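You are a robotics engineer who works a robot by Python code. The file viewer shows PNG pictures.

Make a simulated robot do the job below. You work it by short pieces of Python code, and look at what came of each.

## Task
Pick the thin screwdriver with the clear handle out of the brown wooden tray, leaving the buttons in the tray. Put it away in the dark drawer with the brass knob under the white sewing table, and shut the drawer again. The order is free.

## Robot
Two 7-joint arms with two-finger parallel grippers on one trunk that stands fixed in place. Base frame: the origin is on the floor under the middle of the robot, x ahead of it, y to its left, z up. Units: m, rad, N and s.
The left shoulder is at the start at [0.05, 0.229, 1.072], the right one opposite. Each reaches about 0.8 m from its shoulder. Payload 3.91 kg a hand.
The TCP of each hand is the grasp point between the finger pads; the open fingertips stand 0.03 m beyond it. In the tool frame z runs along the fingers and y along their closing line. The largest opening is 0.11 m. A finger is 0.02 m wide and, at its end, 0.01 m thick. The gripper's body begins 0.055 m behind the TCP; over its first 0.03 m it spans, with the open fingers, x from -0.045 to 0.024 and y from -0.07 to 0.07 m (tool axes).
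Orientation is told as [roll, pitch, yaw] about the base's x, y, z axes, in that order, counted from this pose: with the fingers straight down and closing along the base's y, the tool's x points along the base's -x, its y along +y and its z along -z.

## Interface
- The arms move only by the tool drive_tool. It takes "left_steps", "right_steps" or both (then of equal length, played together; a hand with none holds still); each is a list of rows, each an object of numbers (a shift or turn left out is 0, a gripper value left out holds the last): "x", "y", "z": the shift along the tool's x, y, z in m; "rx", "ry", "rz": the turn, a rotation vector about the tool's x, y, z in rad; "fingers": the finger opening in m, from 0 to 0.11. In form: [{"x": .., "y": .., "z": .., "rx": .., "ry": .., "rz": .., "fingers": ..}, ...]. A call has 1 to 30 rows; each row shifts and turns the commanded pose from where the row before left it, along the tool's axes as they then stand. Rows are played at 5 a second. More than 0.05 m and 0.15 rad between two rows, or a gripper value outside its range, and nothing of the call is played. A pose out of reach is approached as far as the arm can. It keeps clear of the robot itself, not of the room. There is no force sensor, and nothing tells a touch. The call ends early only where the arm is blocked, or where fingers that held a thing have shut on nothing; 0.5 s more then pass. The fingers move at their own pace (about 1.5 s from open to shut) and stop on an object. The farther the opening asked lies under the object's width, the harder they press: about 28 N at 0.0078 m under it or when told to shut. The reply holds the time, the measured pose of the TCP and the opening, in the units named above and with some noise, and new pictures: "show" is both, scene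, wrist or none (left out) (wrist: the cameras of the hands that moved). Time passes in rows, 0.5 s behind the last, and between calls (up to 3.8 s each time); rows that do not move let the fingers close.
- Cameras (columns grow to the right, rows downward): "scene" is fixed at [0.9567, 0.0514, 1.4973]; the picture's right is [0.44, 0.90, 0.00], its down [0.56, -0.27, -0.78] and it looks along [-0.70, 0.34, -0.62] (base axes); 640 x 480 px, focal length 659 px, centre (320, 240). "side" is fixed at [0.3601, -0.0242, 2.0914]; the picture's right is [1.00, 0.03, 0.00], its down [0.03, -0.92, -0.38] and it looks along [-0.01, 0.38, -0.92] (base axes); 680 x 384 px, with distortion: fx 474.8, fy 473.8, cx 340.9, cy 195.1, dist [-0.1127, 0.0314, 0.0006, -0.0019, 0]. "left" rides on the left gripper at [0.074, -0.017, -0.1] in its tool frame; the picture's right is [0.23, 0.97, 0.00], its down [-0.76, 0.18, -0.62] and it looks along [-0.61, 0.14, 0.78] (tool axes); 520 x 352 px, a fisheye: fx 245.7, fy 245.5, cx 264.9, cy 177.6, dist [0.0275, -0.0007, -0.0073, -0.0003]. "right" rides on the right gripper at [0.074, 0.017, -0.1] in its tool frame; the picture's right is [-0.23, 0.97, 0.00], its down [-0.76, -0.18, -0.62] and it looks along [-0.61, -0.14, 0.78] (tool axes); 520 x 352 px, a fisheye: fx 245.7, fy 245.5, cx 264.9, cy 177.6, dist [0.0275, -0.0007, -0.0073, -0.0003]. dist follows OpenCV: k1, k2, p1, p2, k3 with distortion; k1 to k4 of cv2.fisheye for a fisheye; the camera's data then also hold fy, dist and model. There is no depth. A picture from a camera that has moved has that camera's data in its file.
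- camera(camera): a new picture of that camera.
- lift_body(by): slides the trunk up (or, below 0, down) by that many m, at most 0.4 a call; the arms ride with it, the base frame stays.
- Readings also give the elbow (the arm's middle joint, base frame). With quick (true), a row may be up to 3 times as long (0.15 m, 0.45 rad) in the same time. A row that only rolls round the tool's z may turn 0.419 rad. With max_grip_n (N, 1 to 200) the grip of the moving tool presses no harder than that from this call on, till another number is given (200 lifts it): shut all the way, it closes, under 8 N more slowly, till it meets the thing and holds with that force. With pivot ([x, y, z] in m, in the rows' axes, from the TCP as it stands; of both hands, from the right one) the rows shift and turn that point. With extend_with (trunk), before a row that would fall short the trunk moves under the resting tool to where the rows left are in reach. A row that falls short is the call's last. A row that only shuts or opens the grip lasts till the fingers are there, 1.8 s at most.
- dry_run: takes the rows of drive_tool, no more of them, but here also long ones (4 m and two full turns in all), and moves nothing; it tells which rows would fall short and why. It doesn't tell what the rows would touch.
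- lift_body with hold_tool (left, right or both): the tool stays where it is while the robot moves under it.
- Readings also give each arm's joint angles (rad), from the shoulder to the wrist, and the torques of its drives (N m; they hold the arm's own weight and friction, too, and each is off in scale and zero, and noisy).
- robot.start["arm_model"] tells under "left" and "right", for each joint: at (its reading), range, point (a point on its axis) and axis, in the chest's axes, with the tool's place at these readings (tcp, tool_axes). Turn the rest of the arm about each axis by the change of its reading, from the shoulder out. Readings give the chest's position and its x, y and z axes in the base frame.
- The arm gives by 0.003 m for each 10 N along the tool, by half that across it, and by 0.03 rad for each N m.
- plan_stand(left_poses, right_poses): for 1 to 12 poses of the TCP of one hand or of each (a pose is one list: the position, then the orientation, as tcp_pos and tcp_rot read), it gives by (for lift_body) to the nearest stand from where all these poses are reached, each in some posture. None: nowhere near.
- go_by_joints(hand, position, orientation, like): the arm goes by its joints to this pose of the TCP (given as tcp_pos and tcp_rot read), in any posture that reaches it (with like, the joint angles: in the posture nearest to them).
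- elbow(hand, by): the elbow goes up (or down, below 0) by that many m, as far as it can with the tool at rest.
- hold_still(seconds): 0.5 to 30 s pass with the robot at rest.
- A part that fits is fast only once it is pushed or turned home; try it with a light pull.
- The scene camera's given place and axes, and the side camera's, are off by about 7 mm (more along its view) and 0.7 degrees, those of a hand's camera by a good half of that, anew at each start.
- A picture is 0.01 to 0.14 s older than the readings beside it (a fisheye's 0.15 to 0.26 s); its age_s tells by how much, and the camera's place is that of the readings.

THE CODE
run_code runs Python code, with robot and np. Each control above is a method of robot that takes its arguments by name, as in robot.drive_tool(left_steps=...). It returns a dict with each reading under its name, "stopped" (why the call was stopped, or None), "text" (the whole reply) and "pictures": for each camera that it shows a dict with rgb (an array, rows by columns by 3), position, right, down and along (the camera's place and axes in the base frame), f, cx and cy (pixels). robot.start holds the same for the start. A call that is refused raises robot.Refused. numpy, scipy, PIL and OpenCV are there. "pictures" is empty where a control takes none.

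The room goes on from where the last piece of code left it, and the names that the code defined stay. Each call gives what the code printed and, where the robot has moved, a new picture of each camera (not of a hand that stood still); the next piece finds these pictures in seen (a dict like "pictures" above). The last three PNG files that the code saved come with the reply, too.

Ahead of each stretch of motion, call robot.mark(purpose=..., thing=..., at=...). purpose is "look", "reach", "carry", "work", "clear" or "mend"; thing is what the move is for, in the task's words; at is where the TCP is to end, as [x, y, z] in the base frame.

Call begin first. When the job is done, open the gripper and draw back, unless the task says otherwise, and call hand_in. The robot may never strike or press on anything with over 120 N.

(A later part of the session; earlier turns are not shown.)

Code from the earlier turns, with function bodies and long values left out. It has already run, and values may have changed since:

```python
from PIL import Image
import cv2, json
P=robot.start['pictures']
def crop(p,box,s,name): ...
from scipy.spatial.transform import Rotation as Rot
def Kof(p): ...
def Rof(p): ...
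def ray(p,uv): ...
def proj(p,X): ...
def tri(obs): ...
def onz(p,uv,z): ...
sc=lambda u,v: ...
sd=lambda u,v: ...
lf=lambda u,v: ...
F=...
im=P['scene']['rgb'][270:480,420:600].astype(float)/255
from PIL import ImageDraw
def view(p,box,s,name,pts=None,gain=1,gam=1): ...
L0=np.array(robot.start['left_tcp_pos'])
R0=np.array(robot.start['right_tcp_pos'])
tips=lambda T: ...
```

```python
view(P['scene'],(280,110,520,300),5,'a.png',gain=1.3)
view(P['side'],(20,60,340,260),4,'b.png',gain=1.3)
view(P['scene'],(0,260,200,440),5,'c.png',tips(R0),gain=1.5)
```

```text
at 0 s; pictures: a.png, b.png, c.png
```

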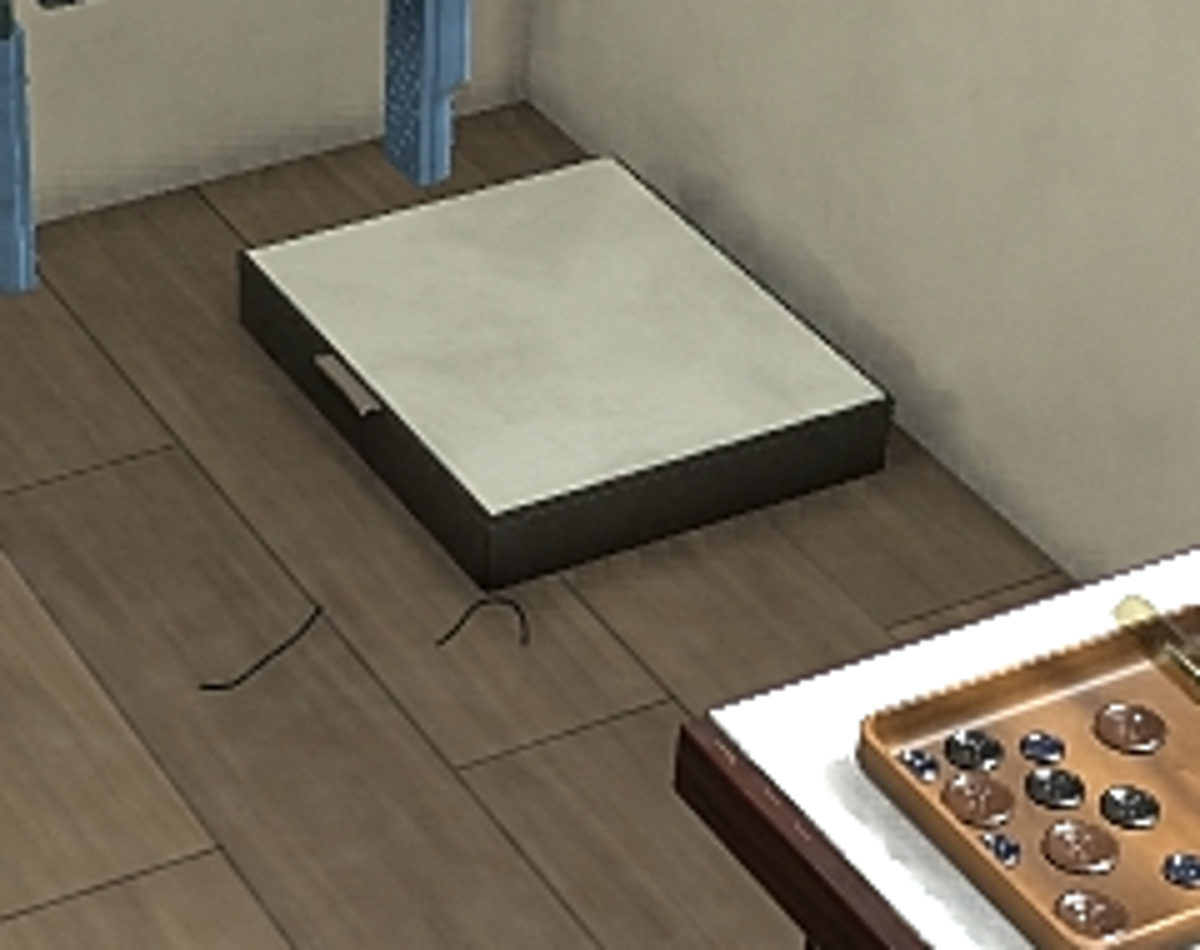

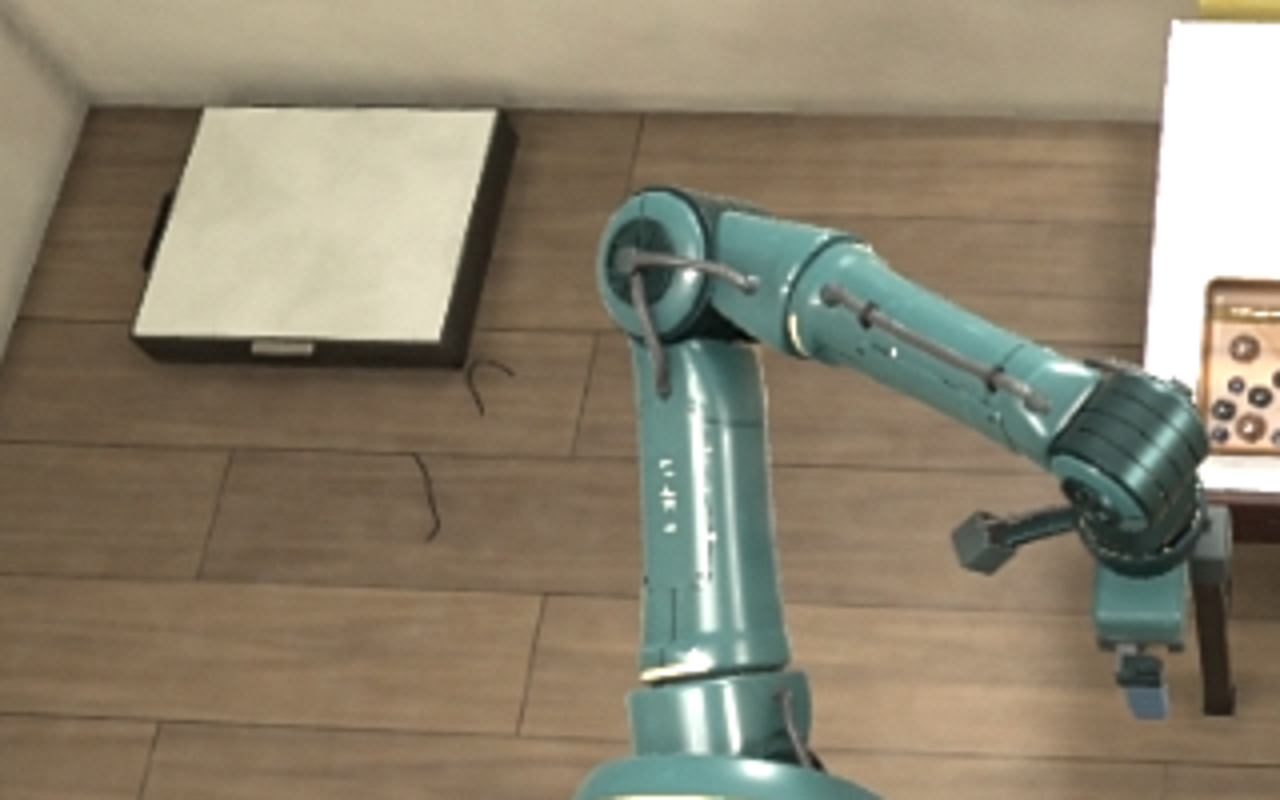

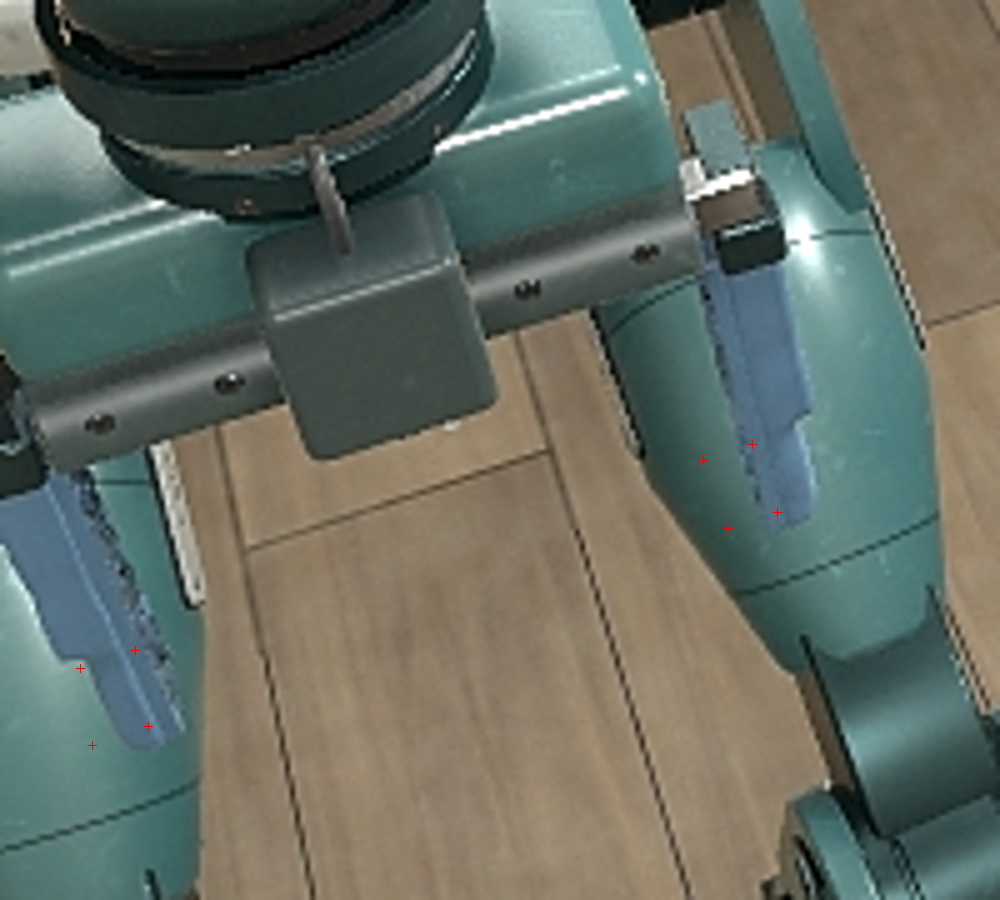

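```python
from scipy.optimize import least_squares
PIC={k:v for k,v in P.items()}; CAM={k:k for k in P}
def Z(n,ox,oy,s): return lambda u,v:(n,(ox+u/s-.5,oy+v/s-.5))
sc=Z('scene',400,180,4);sd=Z('side',290,100,7);lf=Z('left',300,40,6)
l5=Z('left',120,0,5);r5=Z('right',130,20,5);s5=Z('side',250,170,5);c5=Z('scene',280,110,5);s4=Z('side',20,60,4);c7=Z('scene',250,60,7);cr=Z('scene',0,260,5);s9=Z('side',250,150,9)
F={'knob':[sc(303,718),sd(520,670),lf(218,546)],
'brownbtn':[sc(424,301),sd(288,329),lf(731,482)],
'brown2':[sc(385,397),sd(377,437),lf(557,546)],
'brown3':[sc(302,357),sd(298,467),lf(565,443)],
'blue':[sc(468,415),sd(432,392),lf(580,622)],
'black':[sc(553,355),sd(403,283),lf(715,628)],
'black2':[sc(423,365),sd(358,384),lf(630,545)],
'tip':[sc(652,428),sd(517,283),lf(650,768)],
'hstart':[sc(508,287),sd(348,272),lf(765,592)],
'shaftend':[sc(457,238),sd(266,263),lf(821,499)],
'corner':[sc(88,290),lf(535,135)],
'speck':[sc(848,492),sd(648,195),lf(663,876)],
'farcorner':[sc(858,33),s4(1172,20),('left',(510.5,131.5))],
'S1':[c5(246,251),s4(134,333)],'S2':[c5(610,157),s4(205,108)],'S3':[c5(886,398),s4(497,110)],'S4':[c5(492,515),s4(440,342)],
'fJ1':[s5(788,236),l5(1003,578),r5(1455,130)],'fJ2':[s5(793,418),l5(846,541),r5(1300,138)],'fJ3':[s5(797,617),l5(667,502),r5(1119,156)],'fJ4':[s5(799,820),l5(492,468),r5(933,181)],
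'fJ5':[s5(307,404),l5(968,110)],'fJ6':[s5(296,598),l5(778,60)],'fJ7':[l5(319,438),r5(734,214)],'fJ8':[l5(160,418),r5(542,259)],
'fW':[c5(523,101),s4(90,105)],'fK1':[c5(173,446),s4(231,451)],'fK2':[c5(460,768),s4(573,456)],'fK3':[c5(672,699),s4(596,335)],'fK4':[c5(217,847),s4(544,594)],
'fT1':[c5(320,607),s4(415,454)],'fT2':[c5(200,686),s4(429,541)],'fT3':[c5(438,644),s4(482,415)],'fT4':[c5(526,645),s4(514,375)]}
L0=np.array([.2715,.3773,1.0688]);R0=np.array([.4785,.030,1.0193])
KN=[(l5(253,501),L0+[-.01,-.055,-.03],1.5),(l5(248,650),L0+[.01,-.055,-.03],1.5),(l5(1188,702),L0+[-.01,.055,-.03],1.5),(l5(1135,822),L0+[.01,.055,-.03],1.5),
(r5(192,634),R0+[-.01,-.055,-.03],1.5),(r5(252,750),R0+[.01,-.055,-.03],1.5),(r5(1097,452),R0+[-.01,.055,-.03],1.5),(r5(1102,597),R0+[.01,.055,-.03],1.5),
(c7(262,750),L0+[.01,-.055,-.03],1),(c7(797,610),L0+[.01,.055,-.03],1),(c7(750,572),L0+[-.01,.055,-.03],1),
(cr(186,733),R0+[.01,-.055,-.03],1),(cr(768,530),R0+[.01,.055,-.03],1),(s9(520,807),L0+[0,-.064,-.029],1)]
def corr(p,c):
    q=dict(p);R=Rof(p);q['position']=np.array(p['position'])+R@c[:3];R2=R@Rot.from_rotvec(c[3:]).as_matrix()
    q['right'],q['down'],q['along']=R2.T;return q
names=['scene','side','left','right']
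def BA():
    global C,XX
    ks=list(F);X0=np.array([tri([(PIC[n],uv) for n,uv in F[k]])[0] for k in ks])
    def res(x):
        c={n:x[6*i:6*i+6] for i,n in enumerate(names)};X=x[24:].reshape(-1,3);Q={n:corr(PIC[n],c[CAM[n]]) for n in PIC};r=[]
        for k,Xk in zip(ks,X):
            for n,uv in F[k]: r+=list((proj(Q[n],Xk)[0]-uv)/.5)
            if k[0]=='f' and k!='farcorner': r.append(Xk[2]/.001)
        for (n,uv),Xk,s in KN: r+=list((proj(Q[n],Xk)[0]-uv)/s)
        for n in names:
            s=1 if n in('scene','side') else .55
            r+=list(c[n]/(s*np.array([.005,.005,.009,.008,.008,.008])))
        return np.array(r)
    s=least_squares(res,np.r_[np.zeros(24),X0.ravel()],loss='soft_l1',f_scale=2,x_scale=.01)
    C={n:s.x[6*i:6*i+6] for i,n in enumerate(names)};XX=dict(zip(ks,s.x[24:].reshape(-1,3)))
    print('rms',np.sqrt(np.mean(s.fun**2)))
    for n in names: print(n,C[n])
    for k in ks: print(k,XX[k],[round(float(np.linalg.norm(proj(corr(PIC[n],C[CAM[n]]),XX[k])[0]-uv)),1) for n,uv in F[k]])
    print([np.round(proj(corr(PIC[n],C[CAM[n]]),Xk)[0]-uv,1).tolist() for (n,uv),Xk,s in KN])
BA()
Q=lambda n:corr(PIC[n],C[CAM[n]])
T=lambda *obs:tri([(Q(n),uv) for n,uv in obs])
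print('hend',T(sc(422,203),lf(858,432)))
print('br',T(sc(530,1000),sd(790,683),lf(128,765)));print('bl',T(sc(153,572),lf(350,215)))
```

```text
rms 0.5310609758670156
scene [-0.      0.002   0.0058  0.0013 -0.0131  0.0044]
side [ 0.0006 -0.0029  0.0059  0.0063  0.0005 -0.0028]
left [ 0.0007  0.0024  0.0109 -0.0055  0.0013  0.0021]
right [ 0.0038 -0.0004  0.0049  0.0008  0.004  -0.0026]
knob [0.4155 0.5768 0.6791] [0.3, 0.7, 0.2]
brownbtn [0.3037 0.7059 0.7657] [0.1, 0.1, 0.2]
brown2 [0.346  0.6531 0.7654] [0.2, 0.0, 0.3]
brown3 [0.3115 0.6365 0.7666] [0.3, 0.1, 0.3]
blue [0.3696 0.6768 0.7653] [0.1, 0.1, 0.1]
black [0.3555 0.7323 0.7656] [0.0, 0.1, 0.1]
black2 [0.337  0.6794 0.7657] [0.1, 0.1, 0.1]
tip [0.4124 0.7331 0.7715] [0.4, 1.8, 0.9]
hstart [0.3298 0.7252 0.7859] [0.1, 0.2, 0.1]
shaftend [0.2926 0.7286 0.7843] [0.1, 0.4, 0.1]
corner [0.2264 0.5867 0.7583] [0.1, 0.1]
speck [0.4671 0.7874 0.7593] [0.0, 0.1, 0.1]
farcorner [0.226  1.0318 0.7586] [0.1, 0.4, 0.4]
S1 [-1.1236  1.0667  0.0725] [0.2, 0.2]
S2 [-1.1304  1.4156  0.066 ] [0.0, 0.0]
S3 [-0.7233  1.4168  0.0645] [0.0, 0.1]
S4 [-0.7192  1.0673  0.0694] [0.1, 0.2]
fJ1 [0.6472 0.7639 0.    ] [0.3, 0.4, 0.2]
fJ2 [ 0.6483  0.5893 -0.    ] [0.3, 0.3, 0.1]
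fJ3 [ 0.6491  0.4055 -0.    ] [0.1, 0.2, 0.0]
fJ4 [0.6487 0.2292 0.    ] [0.2, 0.2, 0.2]
fJ5 [0.2051 0.5844 0.    ] [0.3, 0.3]
fJ6 [ 0.2059  0.4085 -0.    ] [0.3, 0.3]
fJ7 [ 0.6459  0.0495 -0.    ] [0.0, 0.0]
fJ8 [ 0.6477 -0.1263 -0.0001] [0.5, 0.4]
fW [-1.3516  1.4629 -0.    ] [0.4, 0.5]
fK1 [-0.9955  0.9394 -0.0001] [0.4, 0.4]
fK2 [-0.5506  0.9499  0.    ] [0.2, 0.3]
fK3 [-0.5513  1.1217 -0.0001] [0.4, 0.6]
fK4 [-0.5519  0.764  -0.    ] [0.2, 0.2]
fT1 [-0.755   0.9458  0.0001] [0.3, 0.3]
fT2 [-0.7112  0.8276  0.0001] [0.3, 0.3]
fT3 [-0.6789  1.0028  0.    ] [0.2, 0.3]
fT4 [-0.6493  1.0598  0.0001] [0.2, 0.2]
[[0.7, -0.3], [0.7, 1.1], [-0.3, -1.6], [-2.4, 0.5], [0.2, -0.1], [0.8, 1.6], [-0.4, -1.1], [0.0, -0.0], [1.0, -0.3], [-0.1, 0.1], [-0.4, -1.2], [0.3, 0.0], [-0.2, 0.7], [-0.4, -1.1]]
hend (array([0.2665, 0.7296, 0.7843]), array([0.0007, 0.0007]))
br (array([0.5442, 0.5936, 0.6432]), array([0.0006, 0.001 , 0.0016]))
bl (array([0.2875, 0.5945, 0.6366]), array([0.0001, 0.0001]))
at 0 s; pictures: none, as the robot has not moved
```

```python
view(Q('scene'),(455,335,505,385),20,'a.png',[XX['knob']],gain=2,gam=.7)
view(Q('scene'),(490,220,580,300),13,'b.png',[XX['hstart'],XX['shaftend']])
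view(Q('left'),(400,95,460,175),14,'c.png',[XX['hstart'],XX['shaftend']])
def Zp(o,z): return onz(Q(o[0]),o[1],z)
def Yp(o,y):
    a,d=ray(Q(o[0]),o[1]);return a+d*(y-a[1])/d[1]
print('white edge',Zp(sc(88,290),.759),Zp(sc(920,1168),.759),Zp(s5(1400,97),.759),Zp(s5(400,63),.759))
print('edge corner top',T(sc(66,300),lf(503,122)),'bottom',T(sc(61,350),lf(462,103)))
print('rim corners',T(sc(476,205),sd(226,209),lf(897,463)),T(sc(680,362),sd(491,217),lf(735,747)),T(sc(210,300),lf(565,315)),T(sc(395,478),sd(485,507)))
```

```text
white edge [0.2271 0.5863 0.759 ] [0.701  0.5866 0.759 ] [0.9295 0.5858 0.759 ] [0.3057 0.5853 0.759 ]
edge corner top (array([0.2266, 0.5757, 0.757 ]), array([0.0001, 0.0001])) bottom (array([0.2274, 0.5751, 0.729 ]), array([0., 0.]))
rim corners (array([0.2719, 0.7589, 0.778 ]), array([0.0018, 0.0024, 0.0008])) (array([0.3934, 0.7617, 0.7785]), array([0.0012, 0.0011, 0.0009])) (array([0.2722, 0.6139, 0.7745]), array([0.0029, 0.0029])) (array([0.3951, 0.6167, 0.7763]), array([0.0017, 0.0017]))
at 0 s; pictures: a.png, b.png, c.png
```

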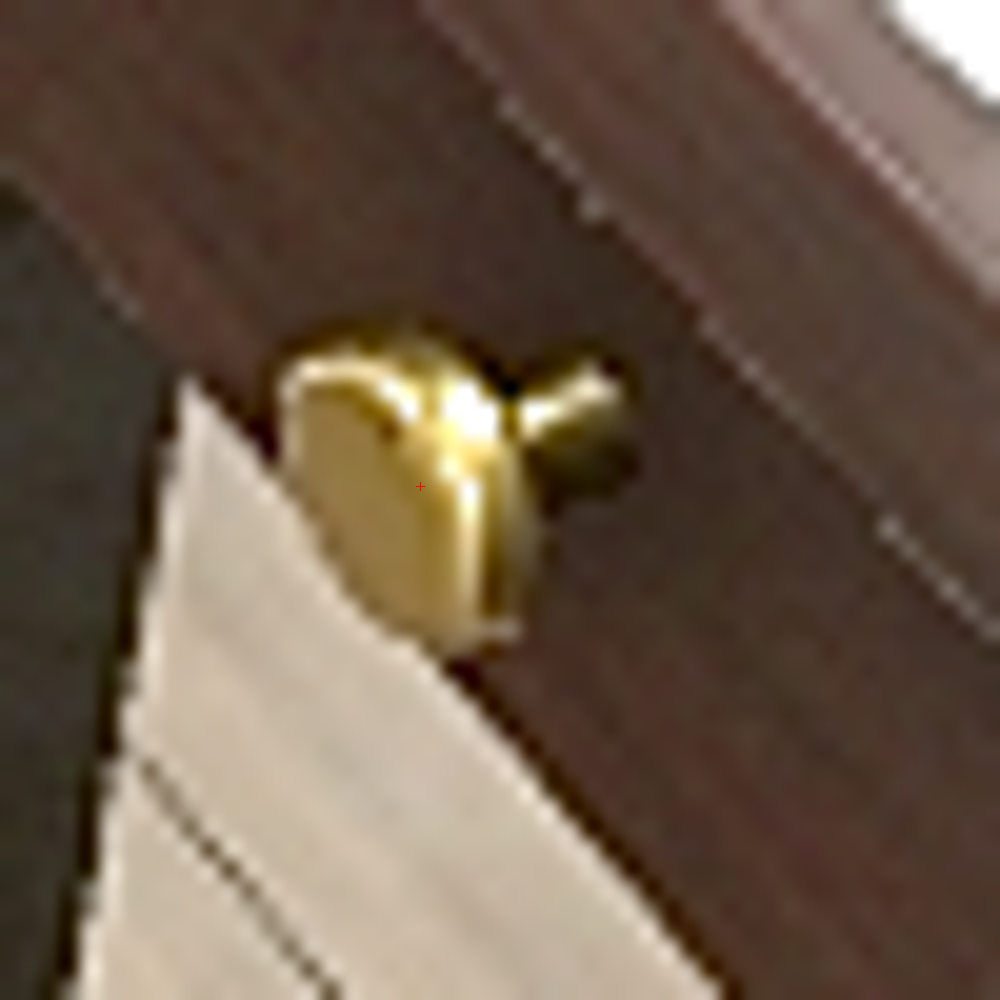

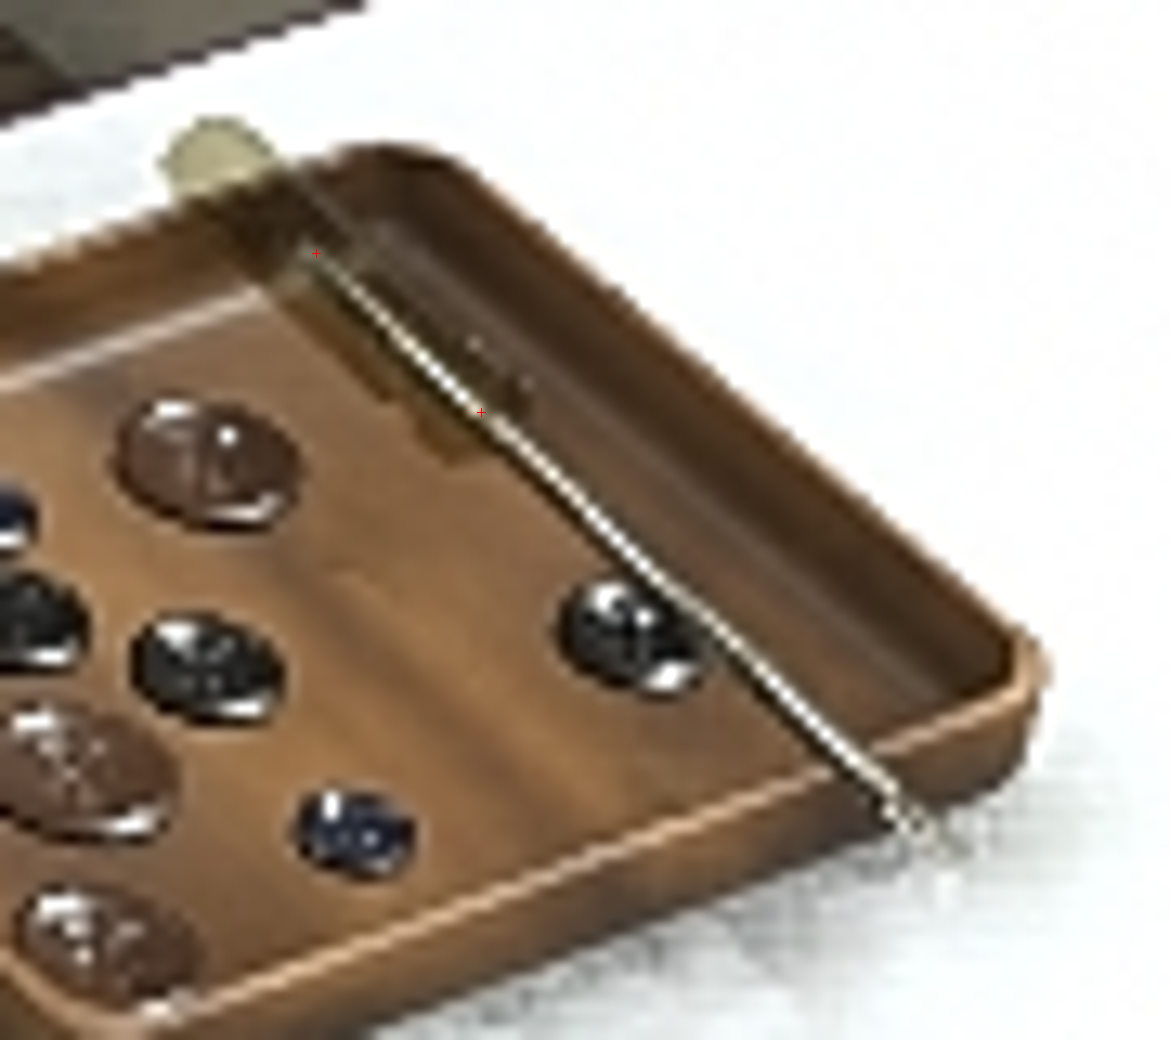

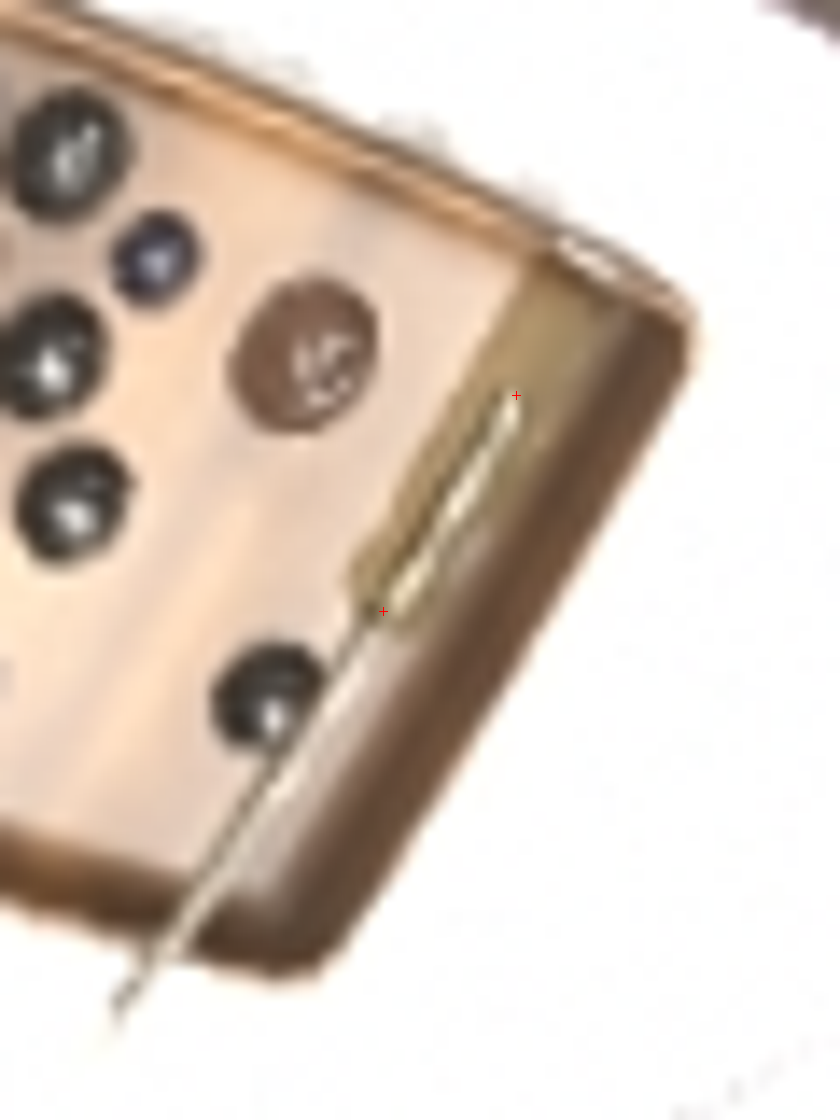

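```python
def Xp(o,x):
    a,d=ray(Q(o[0]),o[1]);return a+d*(x-a[0])/d[0]
k20=Z('scene',455,335,20)
for uv in[(370,515),(408,492),(580,425)]: print(Xp(k20(*uv),.4157))
from scipy.spatial.transform import Slerp
from scipy.interpolate import CubicSpline, PchipInterpolator
RB=np.diag([-1.,1,-1])
def rpy2R(r): return Rot.from_euler('xyz',r).as_matrix()@RB
def R2rpy(R): return Rot.from_matrix(R@RB).as_euler('xyz')
cmd={'p':L0.copy(),'R':RB.copy(),'f':.11}
def rows_of(poses,c=None):
    c=c or cmd;p,R=c['p'],c['R'];rows=[]
    for q,S,f in poses:
        d=R.T@(q-p);w=Rot.from_matrix(R.T@S).as_rotvec()
        r=dict(zip(['x','y','z','rx','ry','rz'],map(float,np.r_[d,w])))
        if f is not None:r['fingers']=float(f)
        rows.append(r);p,R=q,S
    return rows
def ease(t,a=.3):
    t=np.clip(t,0,1);v=1/(1-a)
    return np.where(t<a,v*t*t/(2*a),np.where(t>1-a,1-v*(1-t)**2/(2*a),v*(t-a/2)))
def bez(ctrl,n,R1=None,f=None,rw=(0,1),fw=0,c=None):
    c=c or cmd;pts=np.array([c['p']]+[np.array(x,float) for x in ctrl]);R1=c['R'] if R1 is None else R1
    from math import comb
    m=len(pts)-1;u=np.linspace(0,1,400);B=sum(comb(m,i)*(u**i*(1-u)**(m-i))[:,None]*pts[i] for i in range(m+1))
    s=np.r_[0,np.cumsum(np.linalg.norm(np.diff(B,axis=0),axis=1))];s/=max(s[-1],1e-9)
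    sl=Slerp([0,1],Rot.from_matrix([c['R'],R1]));out=[]
    for i in range(1,n+1):
        t=i/n;e=float(ease(t));q=np.array([np.interp(e,s,B[:,j]) for j in range(3)])
        out.append((q,sl(float(np.clip(ease((t-rw[0])/(rw[1]-rw[0])),0,1))).as_matrix(),f if t>=fw else None))
    return out
def chk(rows): print(len(rows),'max',max(np.linalg.norm([r[k] for k in 'xyz']) for r in rows),max(np.linalg.norm([r[k] for k in('rx','ry','rz')]) for r in rows))
def go(poses,**kw):
    global last
    rows=rows_of(poses);last=r=robot.drive_tool(left_steps=rows,**kw)
    cmd['p'],cmd['R']=poses[-1][0].copy(),poses[-1][1].copy()
    print('stopped',r['stopped'],'t',r['t'],'pos',r['left_tcp_pos'],'cmd',cmd['p'],'rot',r['left_tcp_rot'],R2rpy(cmd['R']),'open',r['left_opening'])
    print('q',r['left_joint angles'],'tau',r['left_joint torques'],'elbow',r['left_elbow'],'chest',r['chest position'])
    return r
th=np.radians(35);RK=np.array([[0,np.sin(th),np.cos(th)],[1,0,0],[0,np.cos(th),-np.sin(th)]]).T
knob=np.array([.4157,.575,.679]);gK=knob-.019*RK[:,2];preK=gK-.05*RK[:,2]
print(gK,preK,R2rpy(RK))
p1=bez([preK-.10*RK[:,2]+[0,0,.03],preK],18,RK,.055,rw=(0,.92));chk(rows_of(p1))
seq=p1+[(gK,RK,None),(gK-[0,.17,0],RK,None),(np.array([.4,.40,.85]),RK,None),(np.array([.305,.728,.87]),RB,None),(np.array([.305,.728,.802]),RB,None),(np.array([.38,.49,.86]),RB,None),(np.array([.38,.49,.68]),RB,None)]
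print(robot.dry_run(left_steps=rows_of(seq))['text'])
```

```text
[0.4157 0.5719 0.6782]
[0.4157 0.5754 0.6792]
[0.4157 0.5924 0.6788]
[0.4157 0.5594 0.6899] [0.4157 0.5185 0.7186] [ 0.      0.9599 -1.5708]
18 max 0.03259482300367999 0.15404222616917487
left hand would fall short: row 14, 15, 16, 17, 18, 19, 20, 21 (row 14: joint 1, 2 at its end (1 is at the shoulder); short by 0.015 m and 0.052 rad; another posture of the arm reaches the last pose; with extend_with the robot looks for a place from which the rows are in reach)
at 0 s; pictures: scene, side
```

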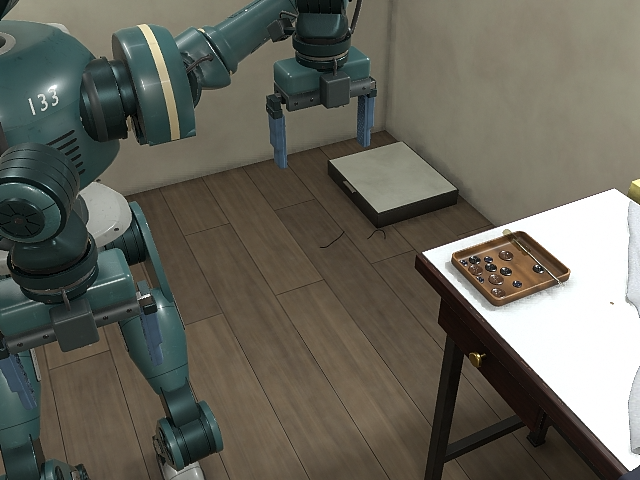

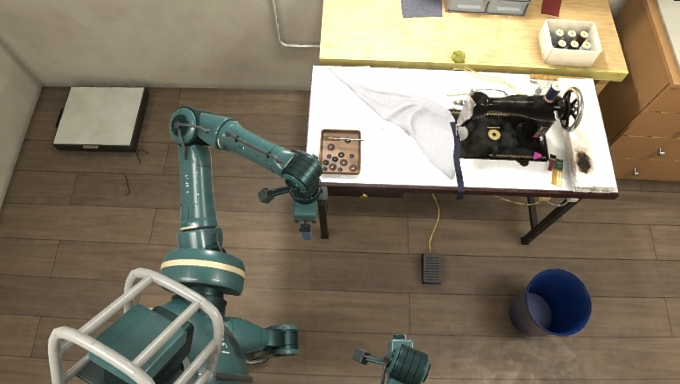

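```python
AM=robot.start['arm_model']['left'];qa=np.array(AM['at']);rng=np.array(AM['range']);PT=np.array(AM['point']);AX=np.array(AM['axis']);AX/=np.linalg.norm(AX,axis=1)[:,None]
def fk(q,h=1.0715):
    R=np.eye(3);t=np.zeros(3);pts=[]
    for i in range(7):
        pts.append(R@PT[i]+t+[0,0,h]);Ri=cv2.Rodrigues(AX[i]*(q[i]-qa[i]))[0];t=t+R@(PT[i]-Ri@PT[i]);R=R@Ri
    return R@np.array(AM['tcp'])+t+[0,0,h],R@np.array(AM['tool_axes']).T,np.array(pts)
def ik(p,R,q0,h=1.0715,w=.01,ref=None):
    ref=q0 if ref is None else ref
    def f(q):
        a,B,_=fk(q,h);return np.r_[(a-p)*10,Rot.from_matrix(B@R.T).as_rotvec()*3,w*(q-ref)]
    s=least_squares(f,np.clip(q0,rng[:,0]+.01,rng[:,1]-.01),bounds=(rng[:,0],rng[:,1]));return s.x,np.linalg.norm(s.fun[:6])
RC=rpy2R([np.radians(50),0,0])
keys=[('pre',preK,RK),('knob',gK,RK),('open',gK-[0,.17,0],RK),('back',gK-[0,.2,-.03],RK),('above',np.array([.305,.728,.87]),RB),('grasp',np.array([.305,.728,.802]),RB),('place',np.array([.38,.49,.68]),RB),('push0',np.array([.416,.37,.70]),RC),('push1',np.array([.416,.545,.70]),RC)]
for h in(1.0715,1.0,.92):
    q=np.array([.6,1.0,.0,1.2,2.0,-1.0,0.]);print(h)
    for n,p,R in keys:
        q,e=ik(p,R,q,h);print(n,q.round(2),round(e,4),fk(q,h)[2][3].round(2))
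print(robot.plan_stand(left_poses=[list(map(float,np.r_[p,R2rpy(R)])) for n,p,R in keys])['text'])
```

```text
1.0715
pre [ 0.69  1.04 -1.16  1.57  0.33 -1.75 -0.96] 0.0001 [0.17 0.49 0.94]
knob [ 0.66  1.04 -1.17  1.42  0.32 -1.59 -0.98] 0.0 [0.16 0.49 0.94]
open [ 0.68  0.76 -1.22  1.59  0.27 -2.   -0.82] 0.0 [0.21 0.43 0.89]
back [ 1.06  0.76 -1.67  1.67  0.64 -2.01 -0.56] 0.0001 [0.26 0.43 0.95]
above [ 1.34  1.57 -1.38  0.95  1.6  -1.53 -0.61] 0.0001 [0.07 0.54 1.07]
grasp [ 1.2   1.52 -1.49  0.91  1.74 -1.33 -0.64] 0.0 [0.08 0.54 1.06]
place [ 1.04  1.35 -1.59  1.54  1.46 -1.03  0.22] 0.0001 [0.13 0.53 1.03]
push0 [ 1.15  0.78 -1.81  1.65  0.75 -1.84  1.06] 0.0001 [0.26 0.43 0.97]
push1 [ 1.17  1.09 -1.85  1.5   0.66 -1.48  0.78] 0.0 [0.2  0.49 1.  ]
1.0
pre [ 0.74  1.13 -1.07  1.73  0.38 -1.88 -1.06] 0.0001 [0.16 0.5  0.9 ]
knob [ 0.7   1.15 -1.08  1.61  0.37 -1.72 -1.07] 0.0 [0.15 0.5  0.9 ]
open [ 1.18  0.87 -1.72  1.77  0.69 -2.01 -0.6 ] 0.0002 [0.25 0.45 0.92]
back [ 1.43  0.79 -1.95  1.83  0.92 -2.01 -0.46] 0.0001 [0.28 0.44 0.96]
above [ 1.8   1.54 -1.57  0.93  1.44 -1.76 -0.63] 0.0001 [0.08 0.54 1.01]
grasp [ 1.66  1.57 -1.7   0.95  1.59 -1.54 -0.61] 0.0 [0.07 0.54 1.  ]
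place [ 1.44  1.45 -1.85  1.66  1.51 -1.17  0.23] 0.0001 [0.11 0.53 0.99]
push0 [ 1.46  0.83 -2.01  1.82  0.95 -1.87  1.1 ] 0.0001 [0.27 0.44 0.97]
push1 [ 1.52  1.17 -2.09  1.66  0.76 -1.55  0.74] 0.0 [0.19 0.51 0.98]
0.92
pre [ 0.89  1.2  -1.05  1.85  0.47 -2.01 -1.16] 0.0001 [0.16 0.51 0.85]
knob [ 0.84  1.25 -1.07  1.74  0.46 -1.84 -1.17] 0.0 [0.14 0.52 0.85]
open [ 1.61  0.9  -2.02  1.91  0.96 -2.01 -0.55] 0.0002 [0.26 0.46 0.92]
back [ 1.77  0.79 -2.13  1.94  1.14 -2.01 -0.46] 0.0 [0.28 0.44 0.96]
above [ 2.22  1.43 -1.77  0.8   1.31 -1.95 -0.69] 0.0001 [0.1  0.53 0.95]
grasp [ 2.11  1.53 -1.85  0.91  1.43 -1.78 -0.63] 0.0 [0.08 0.54 0.93]
place [ 1.87  1.51 -2.04  1.74  1.56 -1.4   0.23] 0.0001 [0.09 0.54 0.92]
push0 [ 1.77  0.85 -2.15  1.94  1.14 -1.9   1.08] 0.0001 [0.27 0.45 0.95]
push1 [ 1.88  1.23 -2.27  1.78  0.86 -1.65  0.64] 0.0 [0.17 0.52 0.94]
by: 0.0
at 0 s; pictures: scene, side
```

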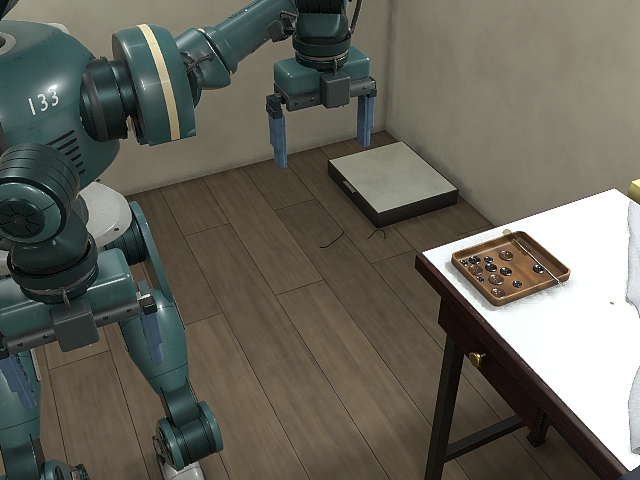

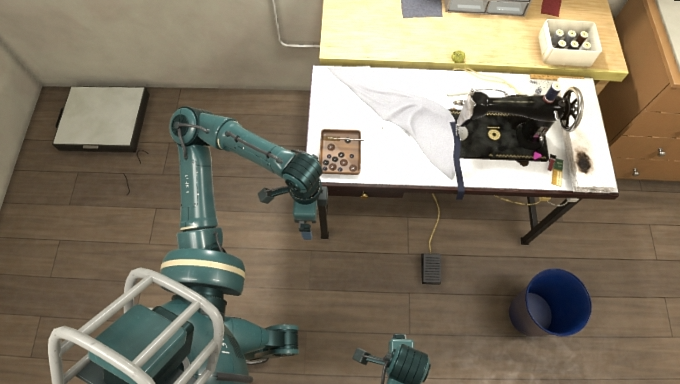

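```python
def mkRK(d):
    th=np.radians(d);return np.array([[0,np.sin(th),np.cos(th)],[1,0,0],[0,np.cos(th),-np.sin(th)]]).T
RK=mkRK(43);gK=knob-.020*RK[:,2];preK=gK-.06*RK[:,2];print(gK,preK)
q=np.array([.75,1.0,-1.2,1.5,.5,-1.6,-.9])
for n,p in[('pre',preK),('g',gK),('open',gK-[0,.16,0]),('back',gK-[0,.185,-.03])]:
    q,e=ik(p,RK,q);print(n,q.round(2),e)
    if n=='pre':qpre=q
for t in np.linspace(0,1,11):
    p,R,pts=fk(qa+(qpre-qa)*t);print(round(t,1),p.round(3),(p+.03*R[:,2]).round(3),(p+R@[.074,-.017,-.1]).round(3),pts[3].round(2))
for ctrl in ([preK-.10*RK[:,2],preK],[[.42,.42,1.0],preK-.1*RK[:,2],preK],[[.28,.42,.85],preK-.06*RK[:,2],preK]):
    p1=bez(ctrl,20,RK,.055)
    print(robot.dry_run(left_steps=rows_of(p1+[(gK,RK,None),(gK-[0,.16,0],RK,None)]))['text'])
```

```text
[0.4157 0.5604 0.6926] [0.4157 0.5165 0.7336]
pre [ 0.77  1.12 -1.2   1.64  0.51 -1.69 -0.98] 1.0732867544402141e-05
g [ 0.73  1.1  -1.22  1.45  0.49 -1.5  -1.  ] 1.529449890821871e-05
open [ 0.75  0.86 -1.26  1.65  0.44 -1.88 -0.79] 2.5145326267179517e-05
back [ 0.78  0.84 -1.24  1.73  0.47 -2.   -0.78] 7.019363141777117e-06
0.0 [0.272 0.377 1.069] [0.272 0.377 1.039] [0.198 0.36  1.169] [0.01 0.52 1.19]
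0.1 [0.295 0.41  1.041] [0.295 0.411 1.011] [0.218 0.397 1.139] [0.02 0.53 1.16]
0.2 [0.314 0.44  1.008] [0.315 0.442 0.978] [0.236 0.43  1.106] [0.03 0.53 1.14]
0.3 [0.331 0.467 0.971] [0.331 0.47  0.941] [0.254 0.459 1.07 ] [0.05 0.54 1.11]
0.4 [0.344 0.488 0.931] [0.344 0.493 0.902] [0.271 0.483 1.033] [0.06 0.54 1.09]
0.5 [0.356 0.505 0.891] [0.355 0.512 0.862] [0.288 0.502 0.997] [0.08 0.54 1.06]
0.6 [0.366 0.516 0.852] [0.364 0.526 0.824] [0.306 0.514 0.962] [0.09 0.54 1.04]
0.7 [0.376 0.523 0.816] [0.374 0.536 0.789] [0.326 0.521 0.931] [0.11 0.53 1.02]
0.8 [0.387 0.526 0.783] [0.384 0.542 0.758] [0.348 0.52  0.902] [0.13 0.52 1.  ]
0.9 [0.4   0.524 0.756] [0.398 0.543 0.732] [0.372 0.511 0.877] [0.14 0.51 0.98]
1.0 [0.416 0.516 0.734] [0.416 0.538 0.713] [0.399 0.494 0.856] [0.16 0.5  0.97]
left hand would fall short: row 18, 19, 20, 21, 22 (row 18: joint 1, 2 at its end (1 is at the shoulder); short by 0.012 m and 0.052 rad; another posture of the arm reaches the last pose; with extend_with the robot looks for a place from which the rows are in reach)
left hand would fall short: row 18, 19, 20, 21, 22 (row 18: joint 1, 2 at its end (1 is at the shoulder); short by 0.012 m and 0.052 rad; another posture of the arm reaches the last pose; with extend_with the robot looks for a place from which the rows are in reach)
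left hand would fall short: row 18, 19, 20, 21, 22 (row 18: joint 1, 2 at its end (1 is at the shoulder); short by 0.011 m and 0.052 rad; another posture of the arm reaches the last pose; with extend_with the robot looks for a place from which the rows are in reach)
at 0 s; pictures: scene, side
```

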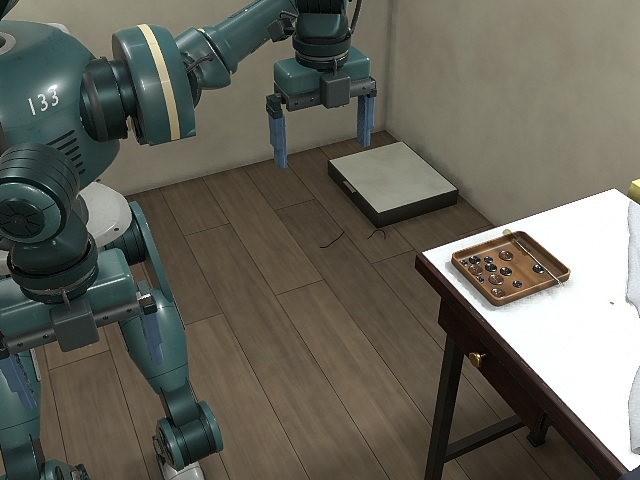

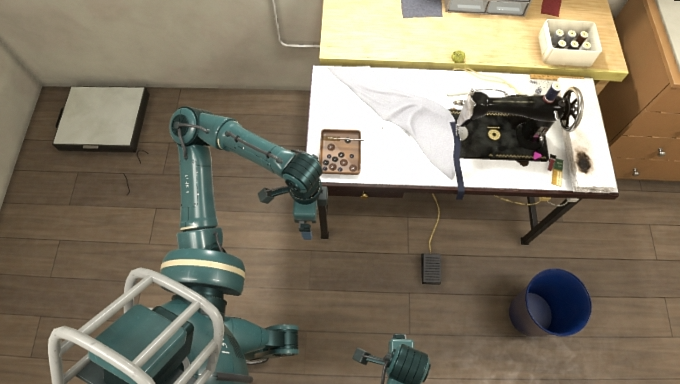

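```python
far=gK-.14*RK[:,2];qf,e=ik(far,RK,qpre);print(far,qf,e)
ymax=max((lambda p,R,_:max((p+R@[sx*.01,sy*.065,.03])[1] for sx in(-1,1) for sy in(-1,1)))(*fk(qa+(qf-qa)*t)) for t in np.linspace(0,1,21));print(ymax)
robot.mark(purpose='reach',thing='brass knob of the dark drawer',at=gK.round(4).tolist())
r=robot.go_by_joints(hand='left',position=far.tolist(),orientation=R2rpy(RK).tolist(),like=qf.tolist());print(r['text'])
cmd['p'],cmd['R']=far.copy(),RK.copy()
print(robot.dry_run(left_steps=rows_of([(gK,RK,None),(gK-[0,.16,0],RK,None),(gK-[0,.18,-.04],RK,None),(np.array([.4,.42,.85]),RK,None),(np.array([.305,.728,.87]),RB,None),(np.array([.305,.728,.802]),RB,None),(np.array([.38,.49,.86]),RB,None),(np.array([.38,.49,.68]),RB,None)]))['text'])
```

```text
[0.4157 0.458  0.7881] [ 0.8554  1.0824 -1.168   1.8167  0.5574 -1.9366 -0.9469] 1.532620964469798e-05
0.5464830621311572
t: 2.6
left_tcp_pos: [0.4159, 0.4575, 0.7886]
left_tcp_rot: [-0.005, 0.822, -1.578]
left_opening: 0.1101
left_joint angles: [0.841, 1.079, -1.148, 1.819, 0.548, -1.944, -0.96]
left_joint torques: [8.41, 7.15, 3.4, 1.36, -0.68, -0.45, 0.05]
left_elbow: [0.1758, 0.4934, 0.9677]
right_tcp_pos: [0.4785, 0.0305, 1.02]
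right_tcp_rot: [0.0, -0.001, 0.0]
right_opening: 0.11
right_joint angles: [1.709, 0.065, -1.306, 1.243, -1.525, 1.873, -1.939]
right_joint torques: [14.94, 0.33, 5.89, 0.0, 0.03, 0.07, 0.12]
right_elbow: [0.3586, -0.2294, 1.1204]
trunk travel left (down, up): [-0.292, 0.211]
chest position: [-0.0008, -0.0004, 1.0702]
chest axes: [[1.0, 0.0, 0.0], [0.0, 1.0, 0.0], [0.0, 0.0, 1.0]]
every row is in reach
at 3 s; pictures: scene, left, side
```

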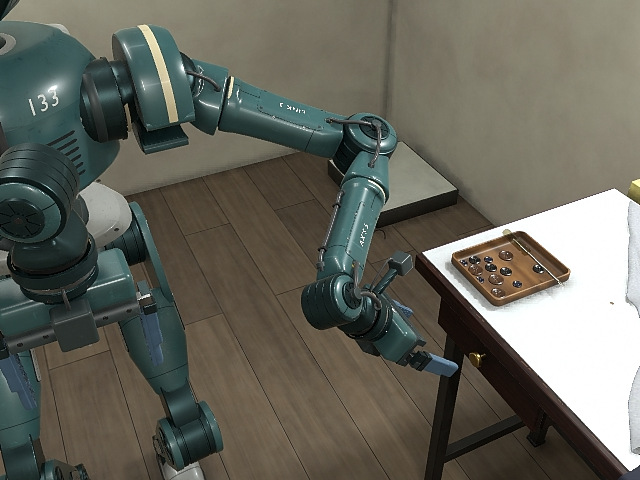

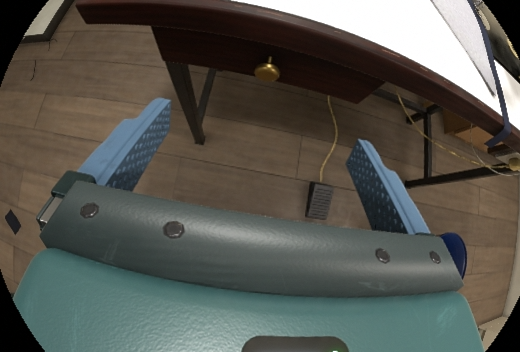

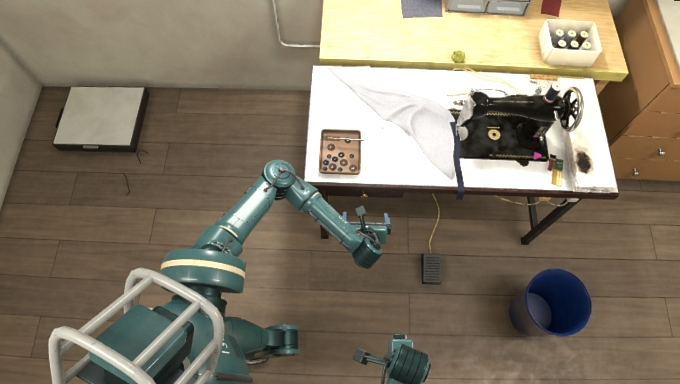

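```python
def keep(tag):
    for k in seen:
        PIC[k+tag]=seen[k];CAM[k+tag]=k
keep('1')
ring=lambda c,r:[c+[r*np.cos(a),0,r*np.sin(a)] for a in np.linspace(0,2*np.pi,12,endpoint=False)]
view(Q('left1'),(240,40,300,100),16,'a.png',ring(knob,.013)+[knob,knob+[0,.018,0]],gain=1.8,gam=.7)
def ftips(p,R,o): return [p+R@[sx*.01,sy*(o/2+t),.03] for sx in(-1,1) for sy in(-1,1) for t in(0,.01)]
Rm=rpy2R(r['left_tcp_rot']);pm=np.array(r['left_tcp_pos'])
view(Q('scene1'),(380,280,500,400),8,'b.png',ftips(pm,Rm,.11)+ring(knob,.013),gain=1.5)
view(Q('side1'),(325,180,405,240),12,'c.png',ftips(pm,Rm,.11)+ring(knob,.013),gain=1.5)
```

```text
at 3 s; pictures: a.png, b.png, c.png
```

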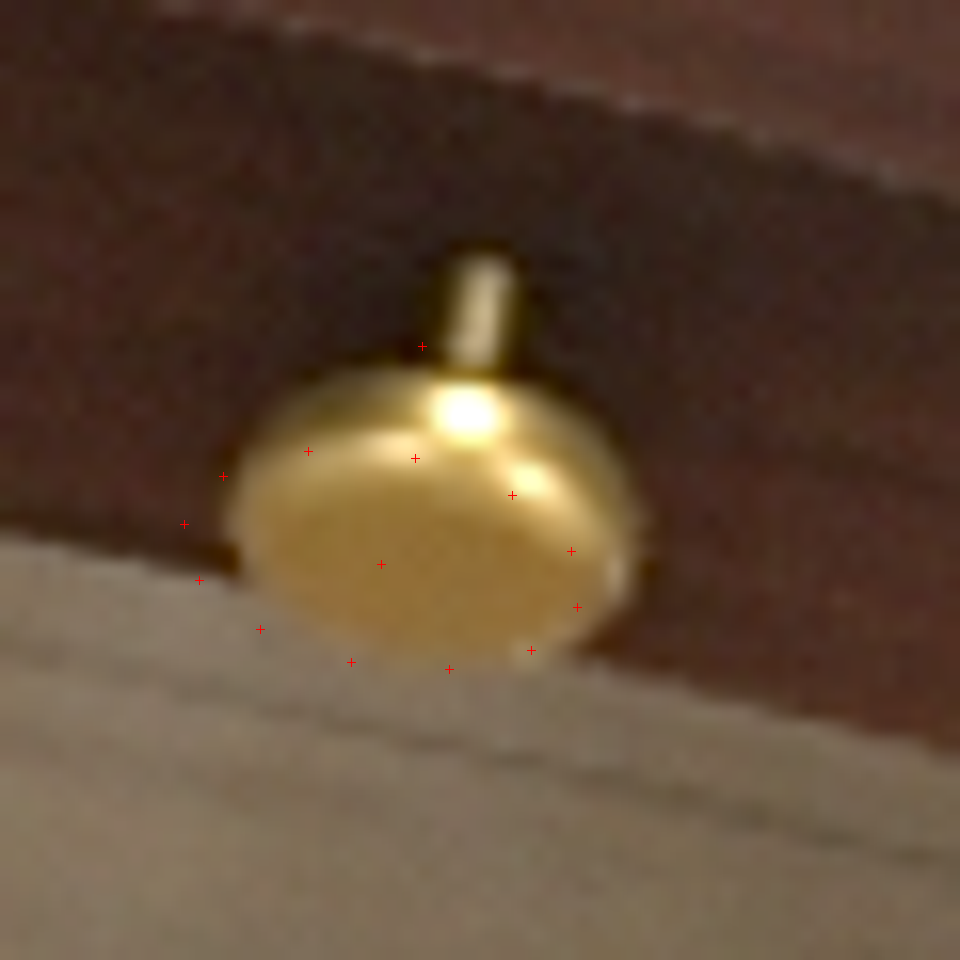

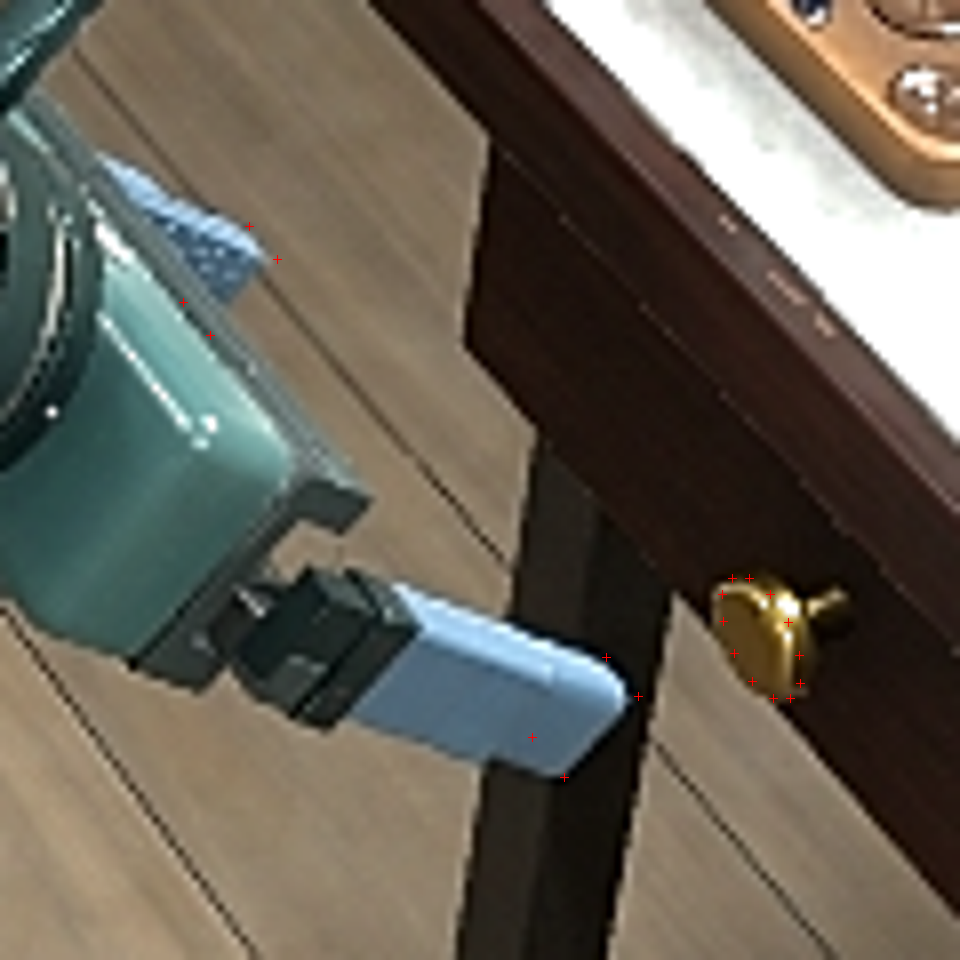

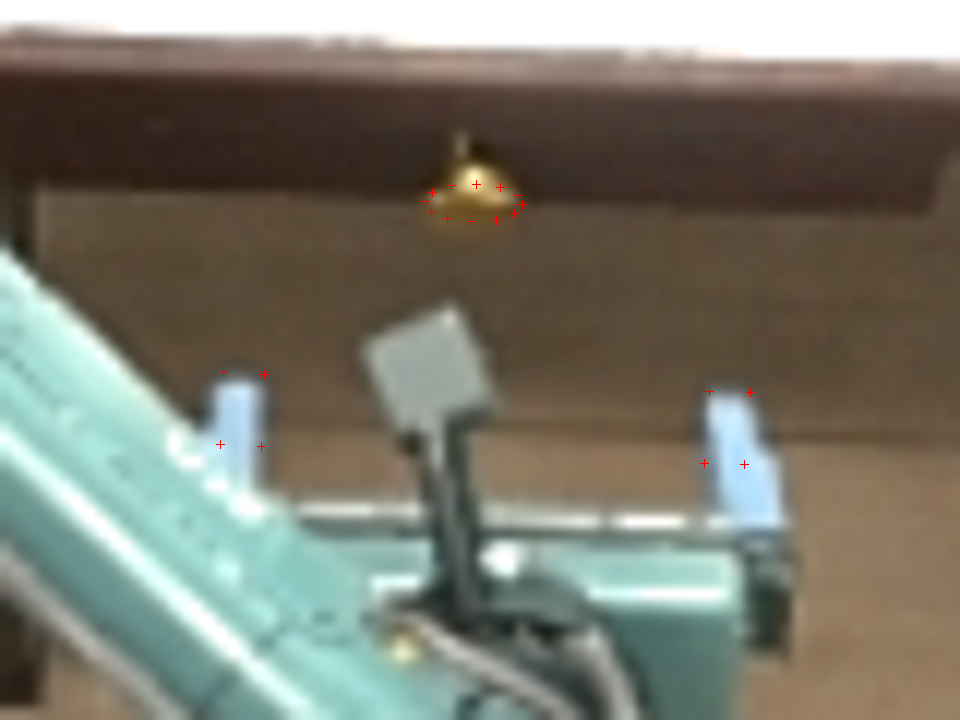

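```python
l1=Z('left1',240,40,16)
print(T(l1(437,520),k20(408,492)), Zp(l1(437,520),.679), Zp(l1(478,300),.679))
knob=np.array([.4178,.5775,.679]);gK=knob-.021*RK[:,2]
robot.mark(purpose='reach',thing='brass knob of the dark drawer',at=gK.round(4).tolist())
p=bez([gK],9,None,.046);chk(rows_of(p));r=go(p)
```

```text
(array([0.4183, 0.5742, 0.684 ]), array([0.0016, 0.0016])) [0.4187 0.5794 0.679 ] [0.4187 0.5978 0.679 ]
9 max 0.022357834972256324 1.617235268859079e-16
stopped None t 4.9 pos [0.419, 0.5617, 0.6937] cmd [0.4178 0.5621 0.6933] rot [-0.001, 0.821, -1.577] [ 0.      0.8203 -1.5708] open 0.0463
q [0.71, 1.098, -1.187, 1.445, 0.476, -1.506, -1.028] tau [8.3, 10.1, 2.9, 1.01, -0.81, -0.53, 0.05] elbow [0.1589, 0.4957, 0.9583] chest [-0.0008, -0.0004, 1.0702]
at 5 s; pictures: scene, left, side
```

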